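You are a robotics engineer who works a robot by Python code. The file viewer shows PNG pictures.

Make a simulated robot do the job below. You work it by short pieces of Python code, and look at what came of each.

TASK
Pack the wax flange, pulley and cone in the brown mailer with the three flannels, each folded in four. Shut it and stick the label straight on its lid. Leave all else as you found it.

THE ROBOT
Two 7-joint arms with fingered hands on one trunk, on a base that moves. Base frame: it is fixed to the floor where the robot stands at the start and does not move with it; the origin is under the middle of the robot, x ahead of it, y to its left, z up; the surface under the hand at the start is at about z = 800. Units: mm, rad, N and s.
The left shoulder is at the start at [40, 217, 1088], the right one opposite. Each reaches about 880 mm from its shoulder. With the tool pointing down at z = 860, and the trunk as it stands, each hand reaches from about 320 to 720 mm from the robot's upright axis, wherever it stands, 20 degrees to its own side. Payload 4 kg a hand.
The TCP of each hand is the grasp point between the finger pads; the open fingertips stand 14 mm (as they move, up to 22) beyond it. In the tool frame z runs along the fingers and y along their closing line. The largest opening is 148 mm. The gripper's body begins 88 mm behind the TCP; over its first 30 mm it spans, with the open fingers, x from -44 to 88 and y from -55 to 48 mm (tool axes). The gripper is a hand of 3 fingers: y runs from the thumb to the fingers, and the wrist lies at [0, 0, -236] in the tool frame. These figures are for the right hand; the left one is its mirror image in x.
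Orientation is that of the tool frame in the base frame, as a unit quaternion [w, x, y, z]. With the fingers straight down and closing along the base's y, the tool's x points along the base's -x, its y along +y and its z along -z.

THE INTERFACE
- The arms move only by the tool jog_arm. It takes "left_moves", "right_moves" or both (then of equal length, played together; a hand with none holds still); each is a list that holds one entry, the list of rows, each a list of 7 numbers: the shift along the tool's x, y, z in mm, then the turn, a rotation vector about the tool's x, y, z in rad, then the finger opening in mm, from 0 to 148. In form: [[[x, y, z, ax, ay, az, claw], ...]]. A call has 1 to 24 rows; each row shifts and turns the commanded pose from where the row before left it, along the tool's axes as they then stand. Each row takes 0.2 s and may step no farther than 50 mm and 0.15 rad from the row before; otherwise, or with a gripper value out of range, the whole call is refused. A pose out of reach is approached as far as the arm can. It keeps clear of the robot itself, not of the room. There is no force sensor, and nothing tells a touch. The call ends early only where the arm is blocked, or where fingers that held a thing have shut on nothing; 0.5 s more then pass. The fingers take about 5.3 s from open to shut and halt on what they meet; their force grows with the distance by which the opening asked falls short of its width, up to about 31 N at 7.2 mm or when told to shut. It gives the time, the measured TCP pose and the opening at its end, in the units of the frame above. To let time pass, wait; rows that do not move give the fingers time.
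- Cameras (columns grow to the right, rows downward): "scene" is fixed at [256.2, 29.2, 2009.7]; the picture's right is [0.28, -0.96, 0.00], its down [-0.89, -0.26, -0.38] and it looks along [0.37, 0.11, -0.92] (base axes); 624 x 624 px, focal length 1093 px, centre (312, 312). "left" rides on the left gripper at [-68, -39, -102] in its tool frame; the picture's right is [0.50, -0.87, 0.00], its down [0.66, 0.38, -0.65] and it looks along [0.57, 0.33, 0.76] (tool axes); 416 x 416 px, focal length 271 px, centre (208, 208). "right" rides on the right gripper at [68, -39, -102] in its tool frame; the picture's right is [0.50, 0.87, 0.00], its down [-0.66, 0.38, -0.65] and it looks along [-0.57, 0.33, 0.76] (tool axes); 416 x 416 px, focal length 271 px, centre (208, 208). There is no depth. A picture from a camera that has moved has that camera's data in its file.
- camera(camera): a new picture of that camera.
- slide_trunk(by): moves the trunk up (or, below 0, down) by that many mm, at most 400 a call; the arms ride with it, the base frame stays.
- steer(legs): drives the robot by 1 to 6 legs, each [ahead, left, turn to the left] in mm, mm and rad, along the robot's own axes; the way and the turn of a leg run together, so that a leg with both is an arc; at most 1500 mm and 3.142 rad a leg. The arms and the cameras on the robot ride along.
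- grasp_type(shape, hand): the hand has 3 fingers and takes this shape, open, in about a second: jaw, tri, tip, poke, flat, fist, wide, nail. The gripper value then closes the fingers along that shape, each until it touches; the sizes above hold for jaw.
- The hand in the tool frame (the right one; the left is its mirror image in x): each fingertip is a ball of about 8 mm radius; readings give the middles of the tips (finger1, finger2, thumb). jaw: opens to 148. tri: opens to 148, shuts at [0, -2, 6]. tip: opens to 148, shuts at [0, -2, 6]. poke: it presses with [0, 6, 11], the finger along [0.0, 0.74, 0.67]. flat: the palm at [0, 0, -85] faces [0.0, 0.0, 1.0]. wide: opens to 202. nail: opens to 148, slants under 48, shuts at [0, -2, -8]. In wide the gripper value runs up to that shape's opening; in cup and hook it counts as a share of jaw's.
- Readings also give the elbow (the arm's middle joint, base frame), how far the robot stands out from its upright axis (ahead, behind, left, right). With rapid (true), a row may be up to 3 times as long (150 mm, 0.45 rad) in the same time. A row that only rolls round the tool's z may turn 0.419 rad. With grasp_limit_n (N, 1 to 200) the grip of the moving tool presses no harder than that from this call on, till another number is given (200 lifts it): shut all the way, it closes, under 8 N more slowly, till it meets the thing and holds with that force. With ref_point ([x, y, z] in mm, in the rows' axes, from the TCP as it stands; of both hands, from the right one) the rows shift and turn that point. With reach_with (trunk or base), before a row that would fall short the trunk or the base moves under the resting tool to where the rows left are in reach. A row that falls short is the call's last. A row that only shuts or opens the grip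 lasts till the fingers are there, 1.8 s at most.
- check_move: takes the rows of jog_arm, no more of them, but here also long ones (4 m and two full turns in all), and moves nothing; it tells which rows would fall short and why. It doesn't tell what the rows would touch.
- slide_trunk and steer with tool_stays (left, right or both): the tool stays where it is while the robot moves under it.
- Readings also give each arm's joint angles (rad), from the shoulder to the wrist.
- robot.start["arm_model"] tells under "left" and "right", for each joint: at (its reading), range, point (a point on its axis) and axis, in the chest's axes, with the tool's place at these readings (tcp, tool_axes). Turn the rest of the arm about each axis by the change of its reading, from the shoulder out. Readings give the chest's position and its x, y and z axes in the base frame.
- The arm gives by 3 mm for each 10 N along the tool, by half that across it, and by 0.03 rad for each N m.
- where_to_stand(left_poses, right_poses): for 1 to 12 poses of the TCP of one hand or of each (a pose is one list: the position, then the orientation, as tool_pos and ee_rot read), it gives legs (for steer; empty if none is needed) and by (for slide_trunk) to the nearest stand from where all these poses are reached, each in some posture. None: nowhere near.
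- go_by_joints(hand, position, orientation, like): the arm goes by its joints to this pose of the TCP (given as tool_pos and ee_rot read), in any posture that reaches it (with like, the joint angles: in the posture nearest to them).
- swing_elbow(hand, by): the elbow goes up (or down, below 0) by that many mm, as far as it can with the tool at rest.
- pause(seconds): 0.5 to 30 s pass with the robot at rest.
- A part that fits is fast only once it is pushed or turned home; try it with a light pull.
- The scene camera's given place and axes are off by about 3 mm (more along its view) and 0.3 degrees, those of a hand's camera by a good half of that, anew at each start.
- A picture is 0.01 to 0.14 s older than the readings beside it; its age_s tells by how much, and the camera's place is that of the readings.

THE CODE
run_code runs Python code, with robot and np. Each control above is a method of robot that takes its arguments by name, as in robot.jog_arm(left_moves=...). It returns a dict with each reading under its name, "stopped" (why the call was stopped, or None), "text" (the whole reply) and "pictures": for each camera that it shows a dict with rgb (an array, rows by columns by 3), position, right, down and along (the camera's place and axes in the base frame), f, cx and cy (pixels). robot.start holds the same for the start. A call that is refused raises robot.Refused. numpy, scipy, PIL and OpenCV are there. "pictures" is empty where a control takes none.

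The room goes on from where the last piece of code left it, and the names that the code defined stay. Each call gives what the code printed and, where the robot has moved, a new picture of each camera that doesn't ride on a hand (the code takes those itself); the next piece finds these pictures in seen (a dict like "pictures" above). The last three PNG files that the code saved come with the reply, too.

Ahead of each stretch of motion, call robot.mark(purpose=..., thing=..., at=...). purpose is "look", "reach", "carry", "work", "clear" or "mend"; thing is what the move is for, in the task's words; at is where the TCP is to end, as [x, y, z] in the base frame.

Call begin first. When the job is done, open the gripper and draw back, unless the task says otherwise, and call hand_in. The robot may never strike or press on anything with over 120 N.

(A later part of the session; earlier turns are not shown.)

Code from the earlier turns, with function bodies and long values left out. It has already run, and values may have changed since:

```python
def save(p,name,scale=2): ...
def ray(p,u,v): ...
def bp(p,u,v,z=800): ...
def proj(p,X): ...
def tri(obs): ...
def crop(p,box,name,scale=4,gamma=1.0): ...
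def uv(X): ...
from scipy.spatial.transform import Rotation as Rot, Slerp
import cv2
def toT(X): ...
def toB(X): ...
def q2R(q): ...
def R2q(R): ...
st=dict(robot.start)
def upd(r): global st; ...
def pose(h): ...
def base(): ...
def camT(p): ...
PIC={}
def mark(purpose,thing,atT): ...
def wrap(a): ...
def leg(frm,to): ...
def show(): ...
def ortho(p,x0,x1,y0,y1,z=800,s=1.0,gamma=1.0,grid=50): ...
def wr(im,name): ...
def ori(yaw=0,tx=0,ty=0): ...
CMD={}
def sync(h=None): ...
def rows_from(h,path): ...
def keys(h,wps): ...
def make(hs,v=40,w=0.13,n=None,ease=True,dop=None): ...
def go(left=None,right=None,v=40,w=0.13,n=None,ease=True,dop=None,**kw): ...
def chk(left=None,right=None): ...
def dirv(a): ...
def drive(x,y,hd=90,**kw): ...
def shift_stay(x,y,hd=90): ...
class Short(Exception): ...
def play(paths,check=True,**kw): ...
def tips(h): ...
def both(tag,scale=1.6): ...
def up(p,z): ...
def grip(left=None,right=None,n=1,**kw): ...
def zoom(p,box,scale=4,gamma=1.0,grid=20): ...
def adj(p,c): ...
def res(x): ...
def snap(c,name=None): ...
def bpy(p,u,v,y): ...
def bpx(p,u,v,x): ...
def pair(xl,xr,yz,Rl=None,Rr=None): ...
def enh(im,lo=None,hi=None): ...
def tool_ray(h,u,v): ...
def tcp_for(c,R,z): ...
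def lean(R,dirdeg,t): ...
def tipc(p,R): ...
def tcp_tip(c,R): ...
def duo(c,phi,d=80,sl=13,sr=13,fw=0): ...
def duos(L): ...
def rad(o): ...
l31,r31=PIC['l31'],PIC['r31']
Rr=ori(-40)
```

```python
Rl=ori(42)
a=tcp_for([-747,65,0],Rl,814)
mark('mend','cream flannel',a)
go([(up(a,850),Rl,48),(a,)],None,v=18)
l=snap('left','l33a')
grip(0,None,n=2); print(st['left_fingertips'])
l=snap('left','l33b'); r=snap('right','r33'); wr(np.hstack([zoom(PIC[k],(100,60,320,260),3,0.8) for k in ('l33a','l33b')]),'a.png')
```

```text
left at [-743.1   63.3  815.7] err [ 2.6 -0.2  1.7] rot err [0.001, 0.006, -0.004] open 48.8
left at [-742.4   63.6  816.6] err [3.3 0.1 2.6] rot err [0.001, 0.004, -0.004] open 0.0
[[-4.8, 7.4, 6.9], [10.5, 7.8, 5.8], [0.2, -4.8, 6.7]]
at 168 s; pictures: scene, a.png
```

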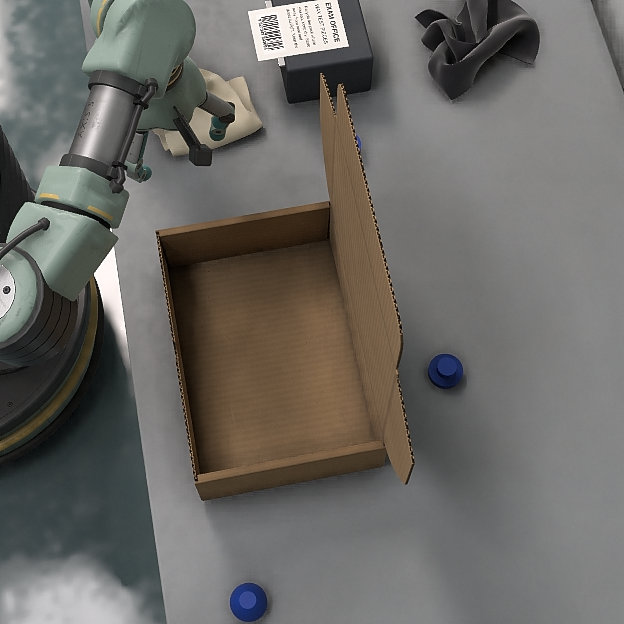

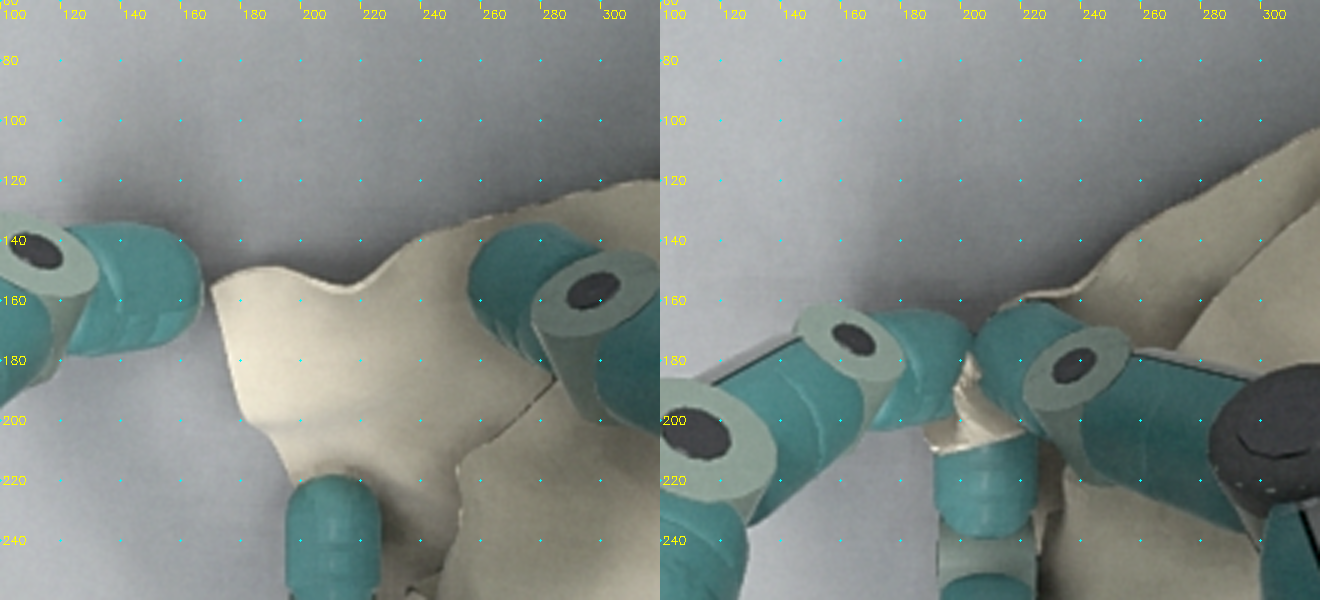

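```python
mark('mend','cream flannel',[-720,60,1215])
Lw=[([-745,70,900],),([-735,65,1080],ori(25,8,4)),([-720,60,1215],ori(10,25,10))]
Rw=[([-560,80,975],ori(-5,-25,4)),([-520,65,990],ori(0,-50,8)),([-500,50,1000],ori(0,-70,10),100)]
go(Lw,Rw,v=22); sync('right'); show()
both('34'); s=snap('scene','s34')
```

```text
left at [-717.8   59.8 1214.9] err [ 2.2 -0.2 -0.1] rot err [0.003, 0.001, -0.001] open 0.0
right at [-499.7   49.5  999.8] err [ 0.3 -0.5 -0.2] rot err [0.002, -0.001, -0.004] open 99.8
t 173.6 base [-787. -388.] 89.0 chest z 1087.6
left [-717.8   59.8 1214.9] y [ 0.19 -0.98 -0.1 ] z [ 0.42  0.17 -0.89] open 0.0 jaw q [1.998, 0.169, -1.018, 1.433, -2.08, 2.185, 0.88] elb [-1036.   -19.  1254.]
right [-499.7   49.5  999.8] y [-0.1  -0.99 -0.14] z [-0.93  0.14 -0.33] open 99.8 jaw q [1.012, 1.34, -0.909, 1.74, -0.927, 1.382, -0.236] elb [-219. -257. 1048.]
at 175 s; pictures: scene, hands.png
```

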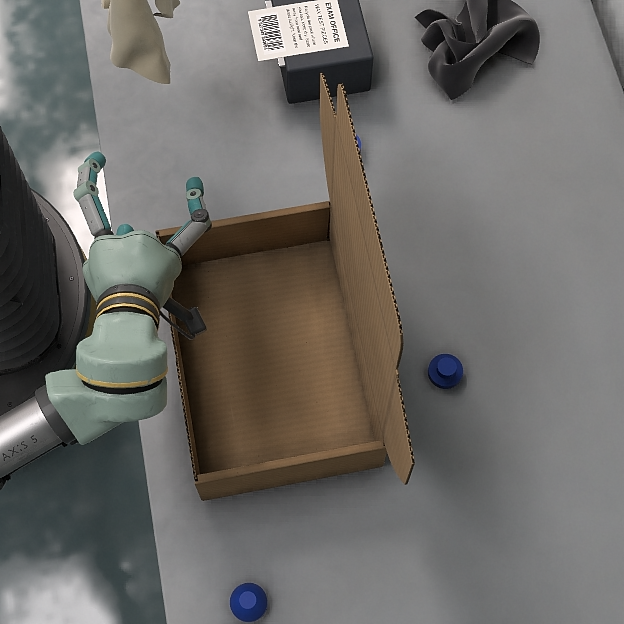

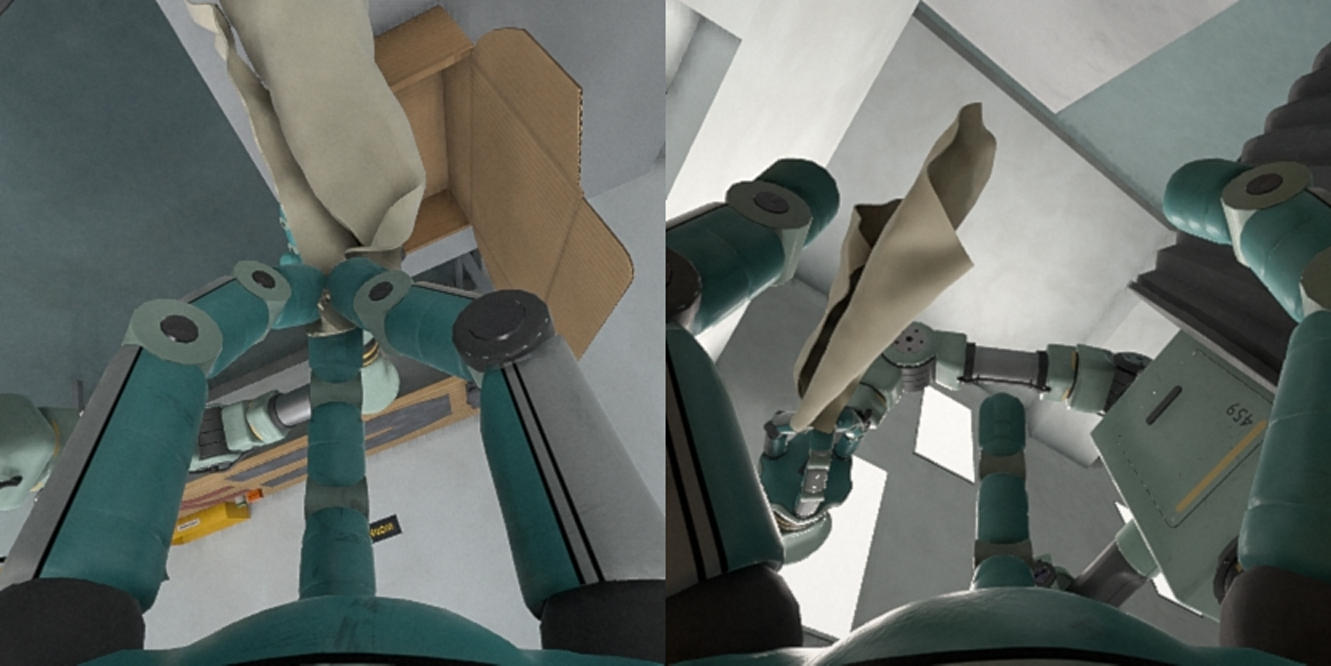

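```python
wr(np.hstack([enh(zoom(PIC['r34'],(70,50,230,280),3,0.9,grid=10)),enh(zoom(PIC['s34'],(90,0,200,138),5,0.9,grid=10)),enh(zoom(PIC['l34'],(110,0,240,230),3,0.9,grid=10))]),'b.png')
```

```text
at 175 s; pictures: b.png
```

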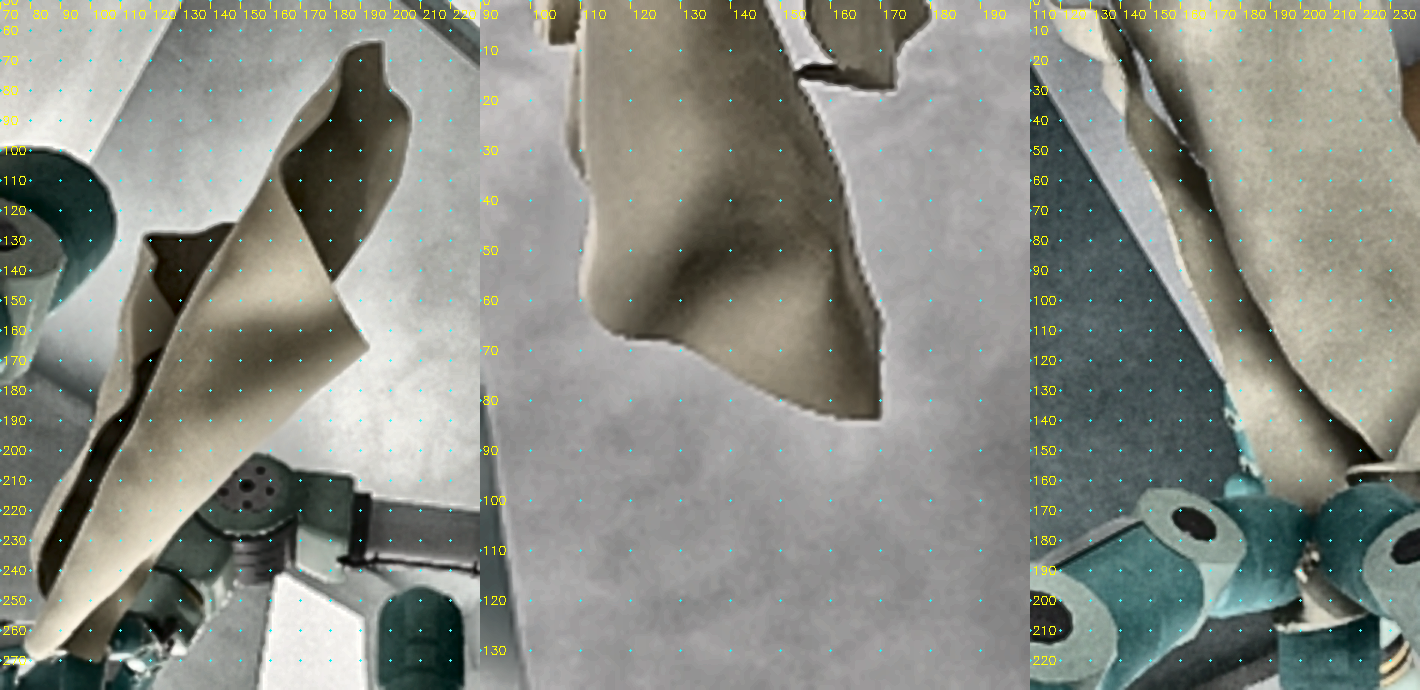

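```python
r34,s34=PIC['r34'],PIC['s34']
for a_ in [(193,166),(197,64),(118,128),(163,105),(206,88),(79,268)]:
    for b_ in [(111,62),(170,83.5),(173,18),(104,8.5),(117,67),(108,32),(180,3)]:
        X,er=tri([(r34,*a_),(s34,*b_)])
        if np.abs(er).max()<8: print(a_,b_,np.round(X),np.round(np.abs(er).max(),1),'dist from pinch',round(np.linalg.norm(X-pose('left')[0])),np.round(proj(PIC['l34'],X)))
```

```text
(193, 166) (111, 62) [-660.   41. 1018.] 1.7 dist from pinch 207 [149.  64.]
(193, 166) (104, 8.5) [-723.   37. 1027.] 6.4 dist from pinch 190 [110.   5.]
(193, 166) (117, 67) [-653.   44. 1016.] 3.7 dist from pinch 209 [155.  68.]
(193, 166) (108, 32) [-695.   39. 1023.] 4.8 dist from pinch 195 [130.  35.]
(197, 64) (170, 83.5) [-679.   95.  935.] 3.7 dist from pinch 285 [171. -21.]
(118, 128) (170, 83.5) [-617.  107. 1021.] 6.4 dist from pinch 223 [222.  72.]
(118, 128) (173, 18) [-691.  120. 1035.] 3.6 dist from pinch 192 [220.   2.]
(118, 128) (180, 3) [-707.  127. 1037.] 0.1 dist from pinch 190 [224. -23.]
(163, 105) (170, 83.5) [-644.   98.  985.] 2.4 dist from pinch 245 [197.  35.]
(163, 105) (173, 18) [-729.  108.  987.] 7.1 dist from pinch 233 [176. -70.]
at 175 s; pictures: none, as the robot has not moved
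```

```python
def Rz(a): return Rot.from_euler('z',a,degrees=True).as_matrix()
sync()
pl,Rl=CMD['left']; pl2=pl+[20,-10,0]
K=np.array([-660,41,1018.]); K2=pl2+Rz(65)@(K-pl); print(K2)
Rr=Rz(-35)@ori(0,-80,0); print(Rr)
pre=K2-Rr[:,2]*75+[0,0,8]
mark('mend','cream flannel',pre)
go([(pl2,Rz(65)@Rl)],[(pre,Rr,70)],v=20,w=0.11); show()
both('35'); s=snap('scene','s35')
wr(np.hstack([enh(zoom(PIC['r35'],(60,20,320,320),2.5,0.9,grid=20)),enh(zoom(PIC['s35'],(90,0,240,150),5,0.9,grid=10))]),'b.png')
```

```text
[-656.28   94.21 1018.  ]
[[ 0.14 -0.57 -0.81]
 [-0.1  -0.82  0.56]
 [-0.98  0.   -0.17]]
left at [-697.7   49.2 1215.6] err [ 0.1 -0.6  0.7] rot err [-0.004, 0.005, -0.001] open 0.0
right at [-594.9   51.3 1038.8] err [ 0.9 -0.6 -0.2] rot err [-0.004, 0.004, 0.008] open 68.8
t 177.4 base [-787. -388.] 89.0 chest z 1087.2
left [-697.7   49.2 1215.6] y [ 0.97 -0.24 -0.1 ] z [ 0.02  0.45 -0.89] open 0.0 jaw q [2.244, -0.019, -1.278, 1.396, -2.311, 2.386, 1.897] elb [-964.  -66. 1322.]
right [-594.9   51.3 1038.8] y [-0.57 -0.82  0.01] z [-0.81  0.56 -0.17] open 68.8 jaw q [1.121, 1.438, -1.103, 2.347, -1.309, 0.283, 1.138] elb [-212. -284. 1067.]
at 179 s; pictures: scene, hands.png, b.png
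```

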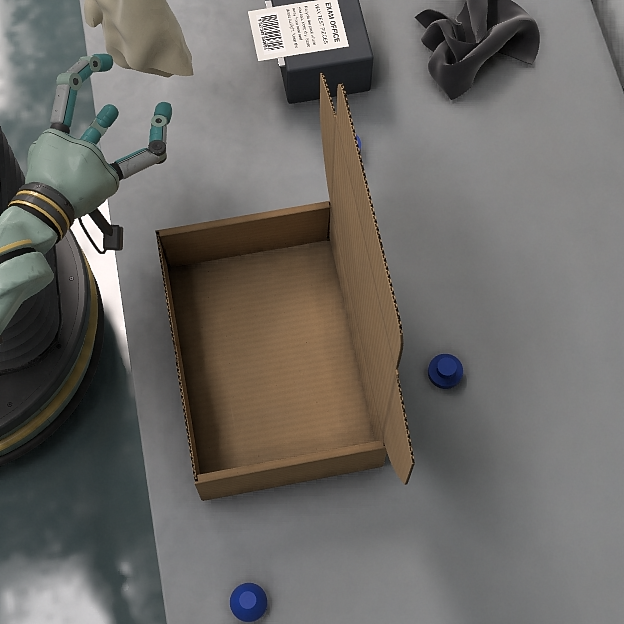

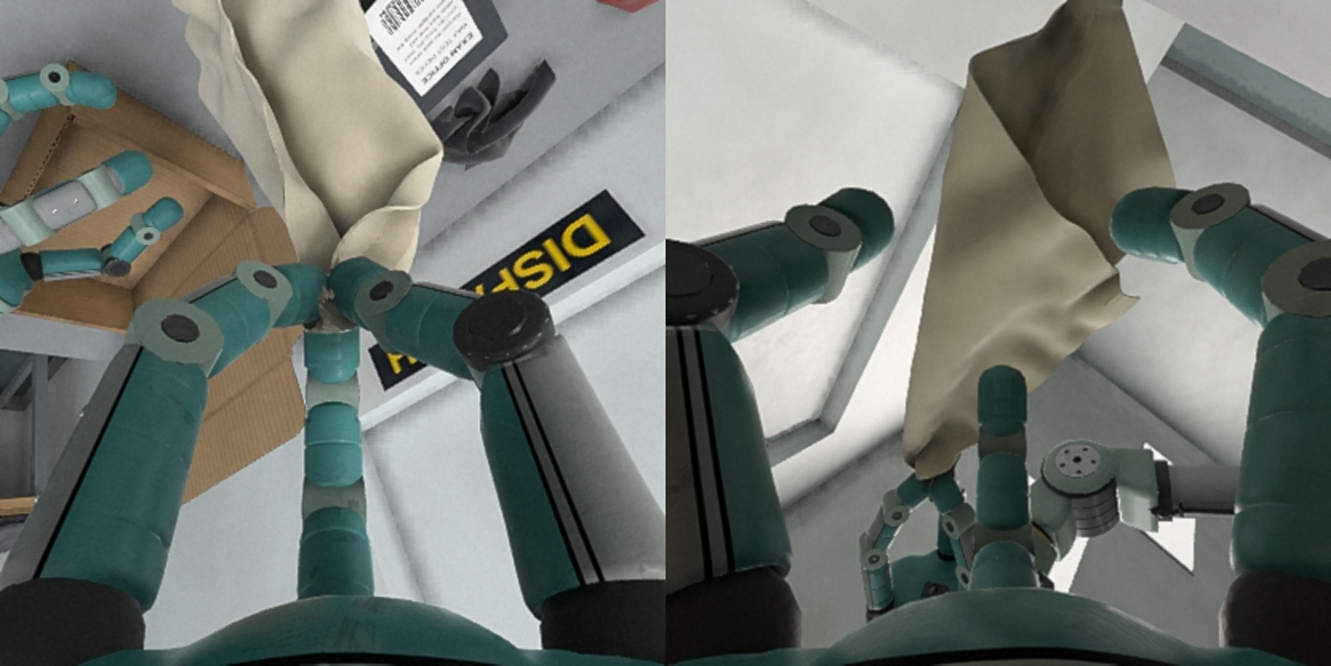

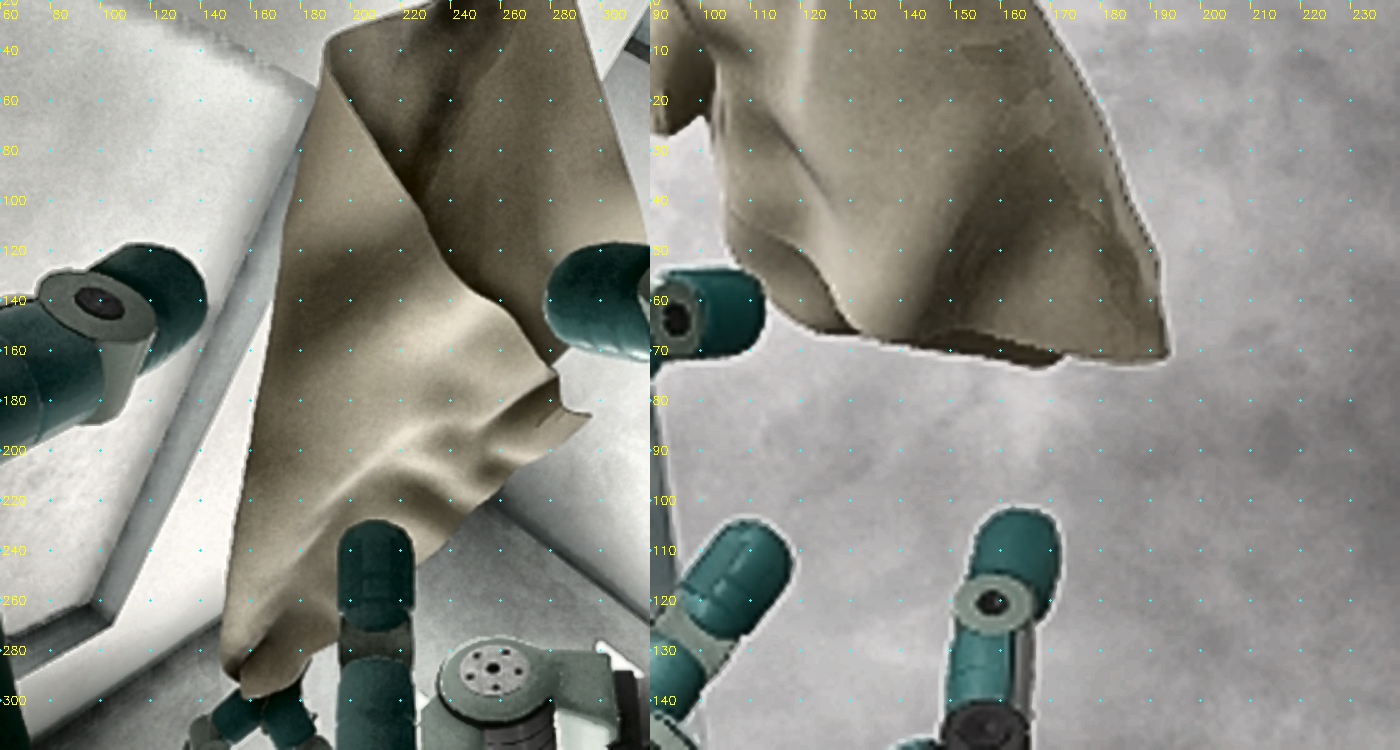

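```python
r35,s35,l35=PIC['r35'],PIC['s35'],PIC['l35']
def epi(pa,u,v,pb,im,box,scale,rng=(80,400),col=(255,0,0)):
    o,d=ray(pa,u,v)
    for t in np.arange(rng[0],rng[1],10):
        q=(proj(pb,o+d*t)-box[:2])*scale
        if np.all(np.abs(q)<3000):
            cv2.circle(im,(int(q[0]),int(q[1])),2,col,-1)
            if t%50==0: cv2.putText(im,str(t),(int(q[0])+3,int(q[1])-3),cv2.FONT_HERSHEY_SIMPLEX,0.4,col,1)
    return im
bs=(60,0,200,140); bl=(70,0,245,175)
A_=enh(zoom(s35,bs,5,0.9,10)); B_=enh(zoom(l35,bl,4,0.9,10))
for (u,v),col in [((296,185),(255,0,0)),((240,130),(0,0,255))]:
    epi(r35,u,v,s35,A_,np.array(bs),5,col=col); epi(r35,u,v,l35,B_,np.array(bl),4,col=col)
wr(np.hstack([A_,B_]),'b.png')
o,d=ray(r35,296,185); print([(t,np.round(o+d*t),round(np.linalg.norm(o+d*t-pose('left')[0]))) for t in (180,200,220,240,260)])
```

```text
[(180, array([-659.,   23., 1026.]), 195), (200, array([-679.,   23., 1030.]), 188), (220, array([-698.,   24., 1034.]), 183), (240, array([-718.,   24., 1038.]), 181), (260, array([-737.,   24., 1042.]), 180)]
at 179 s; pictures: b.png
```

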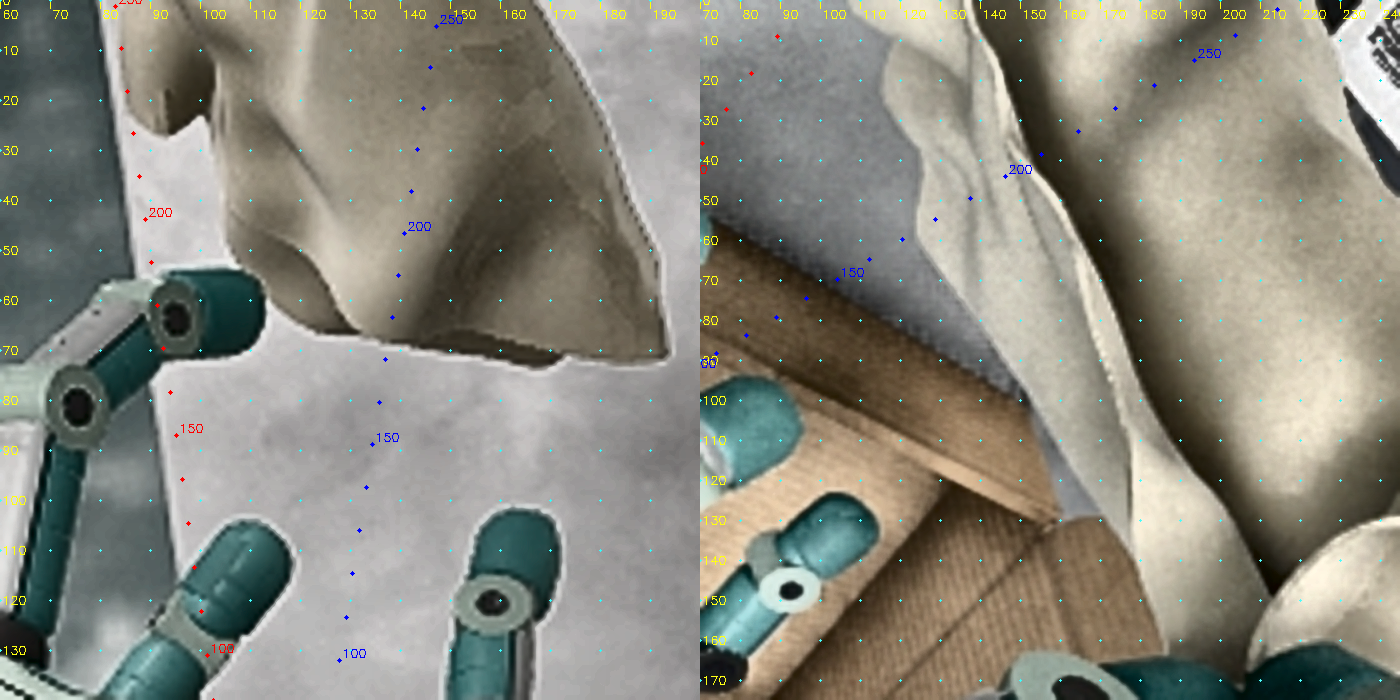

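```python
for (u,v),t in [((296,185),240),((281,170),218),((240,130),177),((191,37),190)]:
    o,d=ray(r35,u,v); print(np.round(o+d*t))
print(tri([(r35,191,37),(s35,193,71)]))
print(st.get('left joints allow a turn about the tool\'s z of'))
sync(); pl,Rl=CMD['left']
for dp,ang_ in [([30,90,0],55),([30,90,0],70),([-40,90,0],70),([-40,90,0],85)]:
    K=np.array([-716,24,1038.]); pl2=pl+dp; K2=pl2+Rz(ang_)@(K-pl); d=Rz(ang_)@dirv(215)
    az=np.degrees(np.arctan2(-d[1],-d[0])); Rr=Rz(az+10-180)@ori(0,-85,0)
    print(dp,ang_,K2,az); c=robot.check_move(left_moves=[rows_from('left',[(pl2,Rz(ang_)@Rl,0)]*2)],right_moves=[rows_from('right',[(K2-Rr[:,2]*70,Rr,60),(K2+Rr[:,2]*10,Rr,60)])]); print([ (k,v) for k,v in c.items() if k not in('text','pictures','stopped') and 'fingertips' not in k])
```

```text
[-718.   24. 1038.]
[-696.   39. 1031.]
[-650.   70. 1017.]
[-641.  124.  988.]
(array([-651.7 ,  128.8 ,  988.03]), [array([1.4, 1.9]), array([1. , 0.6])])
[5.061, -1.396]
[30, 90, 0] 55 [-657.56  109.75 1038.  ] 90.00000000000001
[('left hand would fall short', "row 1, 2 (row 1: the arm would meet the robot's body; short by 39.0 mm and 0.401 rad; the last pose is in reach with the trunk moved by 150.0 mm; with reach_with the robot looks for a place from which the rows are in reach)"), ('right hand would fall short', 'row 1, 2 (row 1: joint 4 at its end (1 is at the shoulder); short by 41.0 mm and 0.628 rad; the last pose is in reach with the trunk moved by 100.0 mm; with reach_with the robot looks for a place from which the rows are in reach)')]
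[30, 90, 0] 70 [-650.28  113.38 1038.  ] 105.00000000000001
[('left hand would fall short', "row 1, 2 (row 1: the arm would meet the robot's body; short by 47.0 mm and 0.611 rad; no clear posture reaches the last pose from here; it does with the base 100.0 mm ahead and 0.0 to the left and the trunk moved by 150.0; it does with the tool turned by [-0.471, 0.07, -0.227] rad about the base axes; with reach_with the robot looks for a place from which the rows are in reach)"), ('right hand would fall short', 'row 1, 2 (row 1: joint 4 at its end (1 is at the shoulder); short by 18.0 mm and 0.349 rad; the last pose is in reach with the trunk moved by 50.0 mm; with reach_with the robot looks for a place from which the rows are in reach)')]
[-40, 90, 0] 70 [-720.28  113.38 1038.  ] 105.00000000000001
[('left hand would fall short', "row 1, 2 (row 1: the arm would meet the robot's body; short by 27.0 mm and 0.349 rad; the last pose is in reach with the trunk moved by 200.0 mm; with reach_with the robot looks for a place from which the rows are in reach)"), ('right hand would fall short', 'row 1, 2 (row 1: joint 4 at its end (1 is at the shoulder); short by 70.0 mm and 0.401 rad; the last pose is in reach with the trunk moved by 50.0 mm; with reach_with the robot looks for a place from which the rows are in reach)')]
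[-40, 90, 0] 85 [-714.2   118.76 1038.  ] 120.00000000000001
[('left hand would fall short', "row 1, 2 (row 1: the arm would meet the robot's body; short by 40.0 mm and 0.593 rad; the last pose is in reach with the trunk moved by 150.0 mm; with reach_with the robot looks for a place from which the rows are in reach)"), ('right hand would fall short', 'row 1, 2 (row 1: joint 4 at its end (1 is at the shoulder); short by 31.0 mm and 0.122 rad; another posture of the arm reaches the last pose; with reach_with the robot looks for a place from which the rows are in reach)')]
at 180 s; pictures: scene
```

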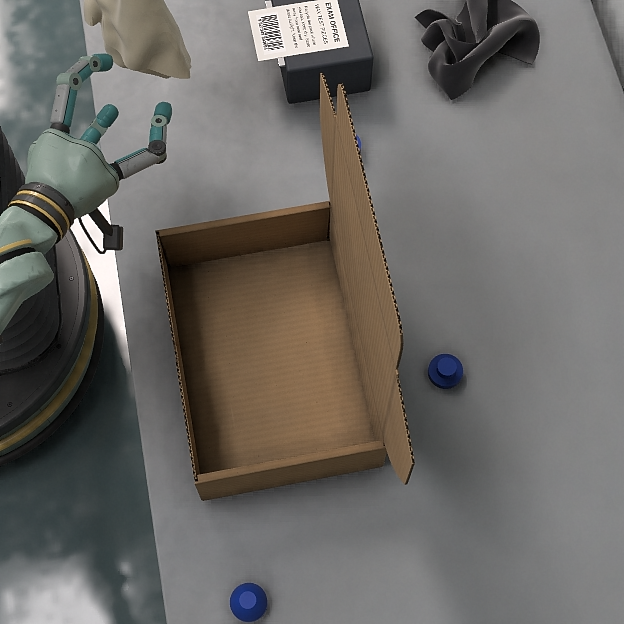

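```python
def okc(c): return 'every row is in reach' in c
def why(c): return [(k[:5],v[:90]) for k,v in c.items() if 'fall short' in k]
K=np.array([-716,24,1038.]); res_=[]
for yawl in (120,135):
  for pos in ([-720,130,1130],[-760,130,1130],[-720,80,1130]):
    Rl2=ori(yawl,8,14); ang_=yawl-75; pl2=np.array(pos,float)
    K2=pl2+Rz(ang_)@(K-pl); az=215+ang_-180
    c=robot.check_move(left_moves=[rows_from('left',[(pl2,Rl2,0)])])
    out=[]
    for daz,pit in ((10,80),(25,80),(25,65)):
        Rr=Rz(az+daz-180)@ori(0,-pit,0)
        c2=robot.check_move(right_moves=[rows_from('right',[(K2-Rr[:,2]*70,Rr,60),(K2+Rr[:,2]*10,Rr,60)])]); out.append(okc(c2) or why(c2)[0][1][:60])
    print(yawl,pos,np.round(K2),az,okc(c) or why(c),out)
```

```text
120 [-720, 130, 1130] [-715.   99.  952.] 80 True ['row 1, 2 (row 1: joint 4 at its end (1 is at the shoulder); ', 'row 1, 2 (row 1: joint 4 at its end (1 is at the shoulder); ', 'row 1, 2 (row 1: joint 4 at its end (1 is at the shoulder); ']
120 [-760, 130, 1130] [-755.   99.  952.] 80 True ['row 1, 2 (row 1: joint 4 at its end (1 is at the shoulder); ', 'row 1, 2 (row 1: joint 4 at its end (1 is at the shoulder); ', 'row 1, 2 (row 1: joint 4 at its end (1 is at the shoulder); ']
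120 [-720, 80, 1130] [-715.   49.  952.] 80 True ['row 1, 2 (row 1: joint 4 at its end (1 is at the shoulder); ', 'row 1, 2 (row 1: joint 4 at its end (1 is at the shoulder); ', 'row 1, 2 (row 1: joint 4 at its end (1 is at the shoulder); ']
135 [-720, 130, 1130] [-707.  102.  952.] 95 True ['row 1, 2 (row 1: joint 4 at its end (1 is at the shoulder); ', 'row 1, 2 (row 1: joint 4 at its end (1 is at the shoulder); ', 'row 1, 2 (row 1: joint 4 at its end (1 is at the shoulder); ']
135 [-760, 130, 1130] [-747.  102.  952.] 95 True ['row 1, 2 (row 1: joint 4 at its end (1 is at the shoulder); ', 'row 1, 2 (row 1: joint 4 at its end (1 is at the shoulder); ', 'row 1, 2 (row 1: joint 4 at its end (1 is at the shoulder); ']
135 [-720, 80, 1130] [-707.   52.  952.] 95 True ['row 1, 2 (row 1: joint 4 at its end (1 is at the shoulder); ', 'row 1, 2 (row 1: joint 4 at its end (1 is at the shoulder); ', 'row 1, 2 (row 1: joint 4 at its end (1 is at the shoulder); ']
at 180 s; pictures: scene
```

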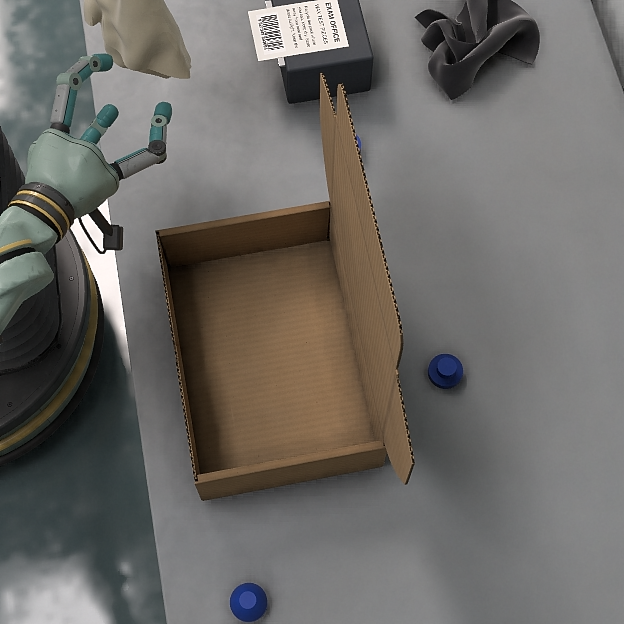

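```python
sync()
mark('mend','cream flannel',[-720,70,1180])
Lw=[([-712,58,1200],ori(10,10,18)),([-720,65,1190],ori(-50,12,12)),([-720,70,1180],ori(-105,12,12))]
Rw=[([-570,52,1030],Rz(-25)@ori(0,-78,0)),([-555,52,1020],Rz(-18)@ori(0,-76,0)),([-545,52,1010],Rz(-12)@ori(0,-75,0))]
go(Lw,Rw,v=20,w=0.14); show()
both('36'); s=snap('scene','s36')
wr(np.hstack([enh(zoom(PIC['r36'],(60,20,320,320),2.5,0.9,grid=20)),enh(zoom(PIC['s36'],(70,0,220,150),5,0.9,grid=10))]),'b.png')
```

```text
left at [-719.4   70.6 1179.9] err [ 0.6  0.6 -0.1] rot err [0.003, -0.002, 0.001] open 0.0
right at [-545.8   51.6 1010.2] err [-0.8 -0.4  0.2] rot err [-0.003, -0.003, -0.004] open 68.8
t 186.0 base [-787. -388.] 89.0 chest z 1086.7
left [-719.4   70.6 1179.9] y [-0.95  0.27 -0.15] z [ 0.21  0.21 -0.96] open 0.0 jaw q [2.213, 0.147, -1.443, 1.389, -1.784, 1.977, -1.117] elb [-1023.   -54.  1310.]
right [-545.8   51.6 1010.2] y [-0.21 -0.98  0.  ] z [-0.94  0.2  -0.26] open 68.8 jaw q [0.974, 1.333, -0.894, 1.901, -0.833, 1.1, 0.077] elb [-220. -257. 1042.]
at 188 s; pictures: scene, hands.png, b.png
```

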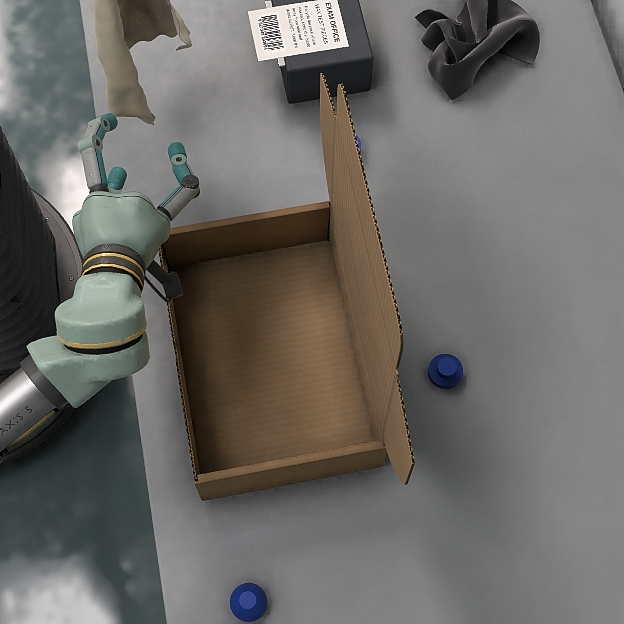

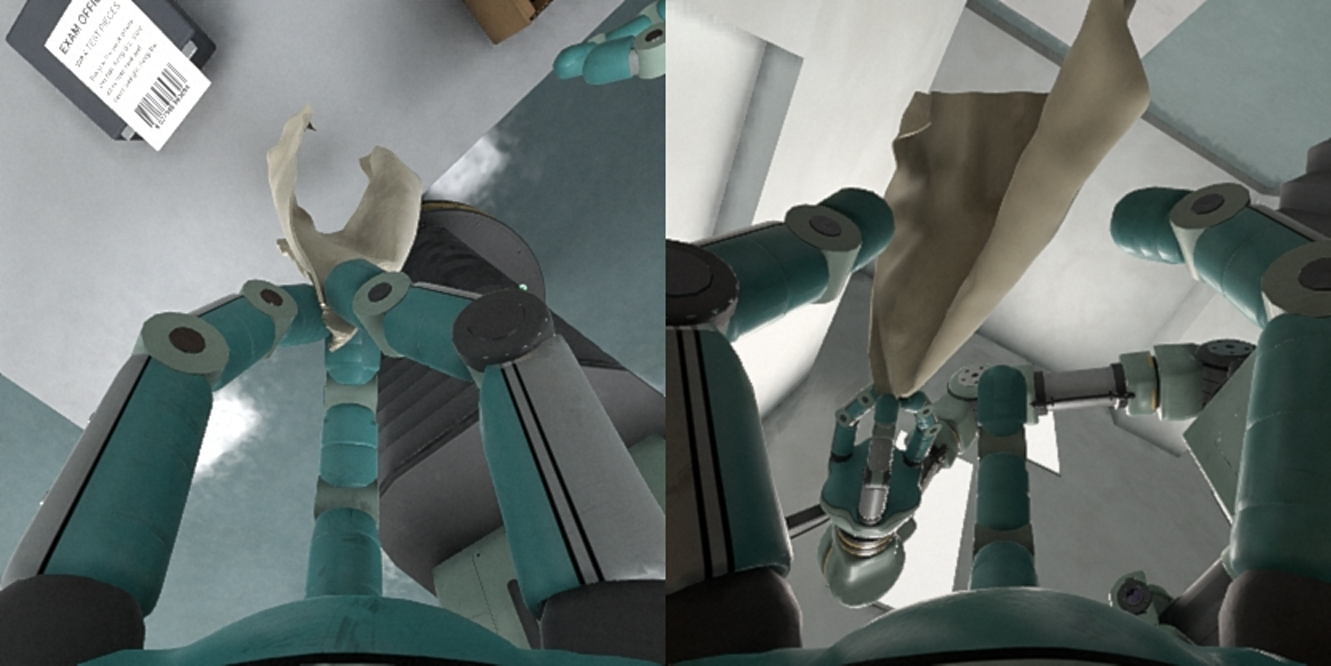

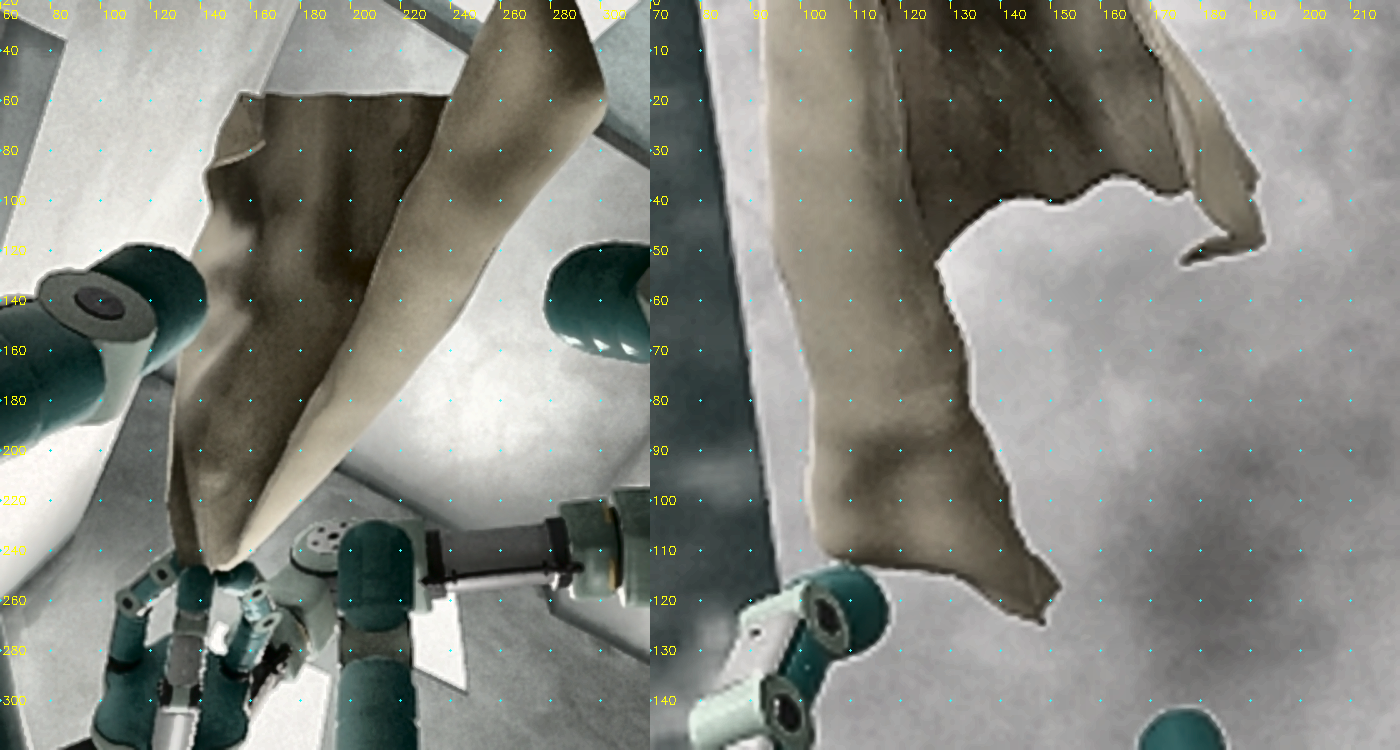

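```python
r36,s36,l36=PIC['r36'],PIC['s36'],PIC['l36']; pl=pose('left')[0]
def T(*obs):
    X,er=tri(list(obs)); print(np.round(X),'err',np.round(np.abs(er).max(),1),'from left',round(np.linalg.norm(X-pose('left')[0]))); return X
T((r36,165,78),(s36,176,53),(l36,197,81))
T((r36,156,57),(s36,191,36))
T((r36,143,89),(s36,193,48))
T((s36,149,125),(l36,236,91)); T((s36,152,117),(l36,225,99)); T((r36,302,58),(s36,104,109),(l36,264,112))
wr(np.hstack([enh(zoom(l36,(150,50,280,200),5,0.9,grid=10)),enh(zoom(r36,(130,0,310,150),5,0.8,grid=10))]),'b.png')
```

```text
[-688.  117.  981.] err 4.4 from left 207
[-710.  136.  972.] err 3.4 from left 219
[-676.  132.  998.] err 0.8 from left 196
[-662.   69.  881.] err 3.6 from left 304
[-680.   73.  869.] err 2.8 from left 313
[-660.   27.  923.] err 7.5 from left 268
at 188 s; pictures: b.png
```

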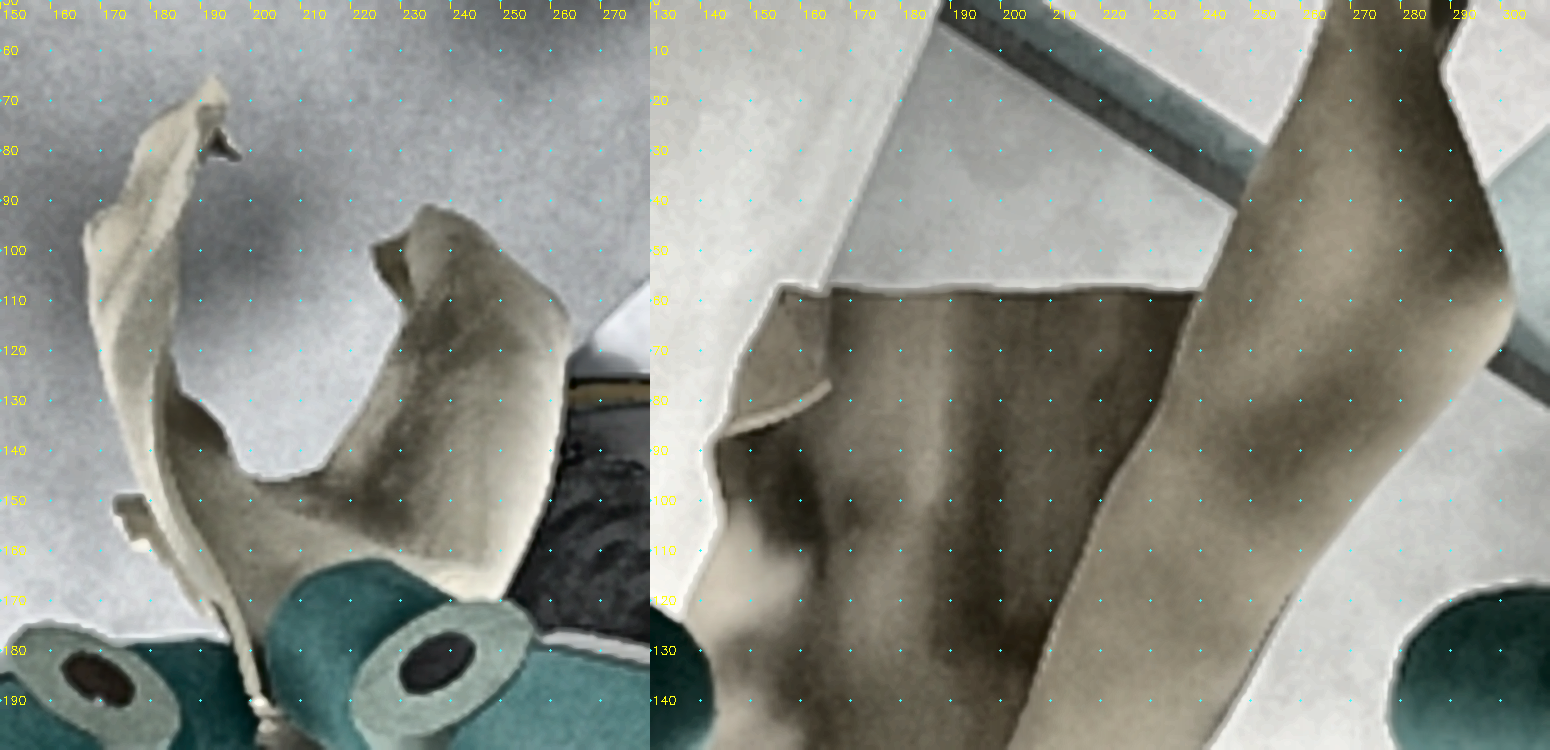

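```python
sync()
Rr=ori(0,-72,0)
G=np.array([-695,131,992.]); pre=tcp_tip(G-Rr[:,2]*62,Rr)
mark('mend','cream flannel',pre)
go(None,[(pre,Rr,56)],v=20)
both('37'); s=snap('scene','s37')
wr(np.hstack([enh(zoom(PIC['l37'],(140,30,250,180),4,0.9,grid=10)),enh(zoom(PIC['r37'],(120,70,270,220),4,0.8,grid=10)),enh(zoom(PIC['s37'],(150,0,230,120),5,0.9,grid=10))]),'b.png')
```

```text
right at [-630.5  129.3 1014. ] err [-0.1  0.3  1. ] rot err [0.007, 0.004, -0.002] open 56.8
at 191 s; pictures: scene, hands.png, b.png
```

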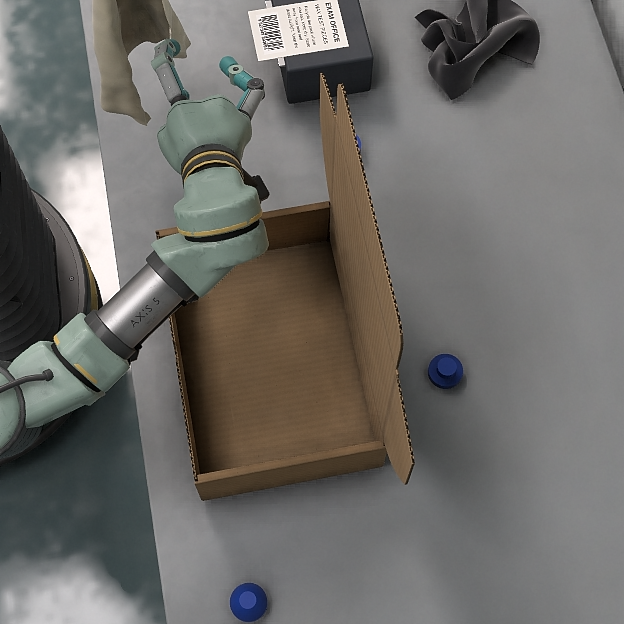

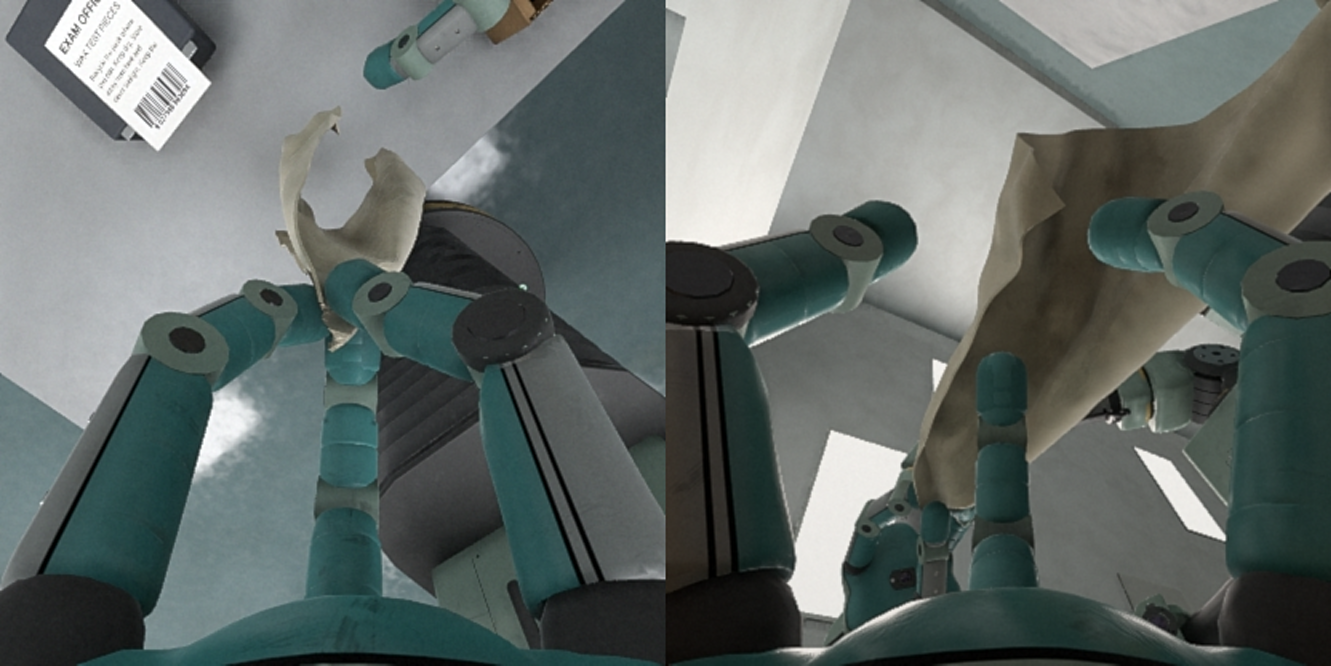

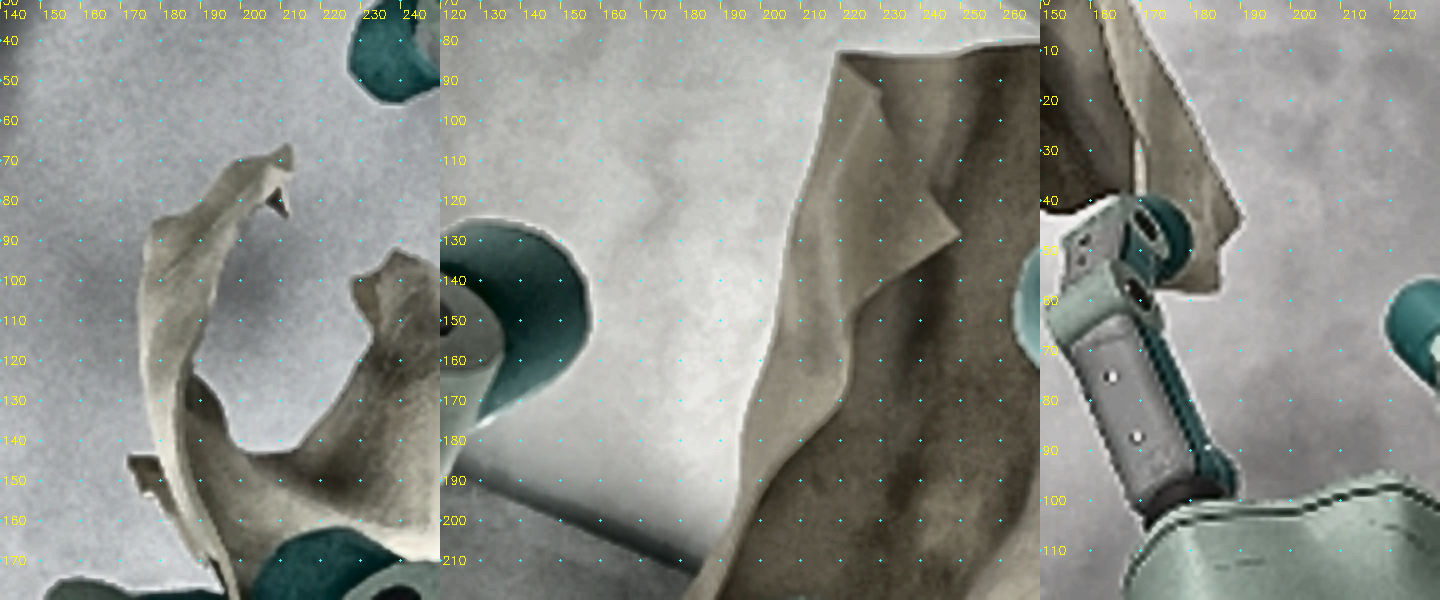

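```python
r37,s37,l37=PIC['r37'],PIC['s37'],PIC['l37']
K=T((r37,249,128),(l37,212,84)); E1=T((r37,223,147),(l37,212,66),(s37,186,58)); E2=T((r37,219,83),(s37,190,43)); T((r37,221,170),(l37,200,70)); T((r37,195,185),(l37,178,86))
l=snap('left'); print(np.abs(l['rgb'].astype(int)-l37['rgb']).mean(), (np.abs(l['rgb'].astype(int)-l37['rgb']).max(2)>40).sum())
```

```text
[-682.  107.  981.] err 4.1 from left 206
[-669.  120.  995.] err 5.0 from left 198
[-708.  132.  965.] err 3.3 from left 224
[-681.  117. 1011.] err 5.4 from left 179
[-704.  120. 1035.] err 4.6 from left 154
7.2863196499013805 273
at 192 s; pictures: none, as the robot has not moved
```

```python
G=np.array([-696,123,987.]); g=tcp_tip(G,Rr)
mark('mend','cream flannel',g)
go(None,[(g,)],v=14)
both('38a')
grip(None,0,n=2); print(st['right_fingertips'])
both('38'); wr(np.hstack([zoom(PIC[k],(100,60,320,260),3,0.8) for k in ('r38a','r38')]),'a.png')
```

```text
right at [-689.7  121.1  989.1] err [0.6 0.1 0.2] rot err [0.006, 0.005, -0.004] open 56.8
right at [-689.5  120.9  989.4] err [ 0.8 -0.1  0.5] rot err [0.007, 0.004, -0.002] open 0.0
[[3.4, 5.2, 7.8], [-5.2, 3.5, 7.7], [-0.2, -7.0, 6.7]]
at 198 s; pictures: scene, hands.png, a.png
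```

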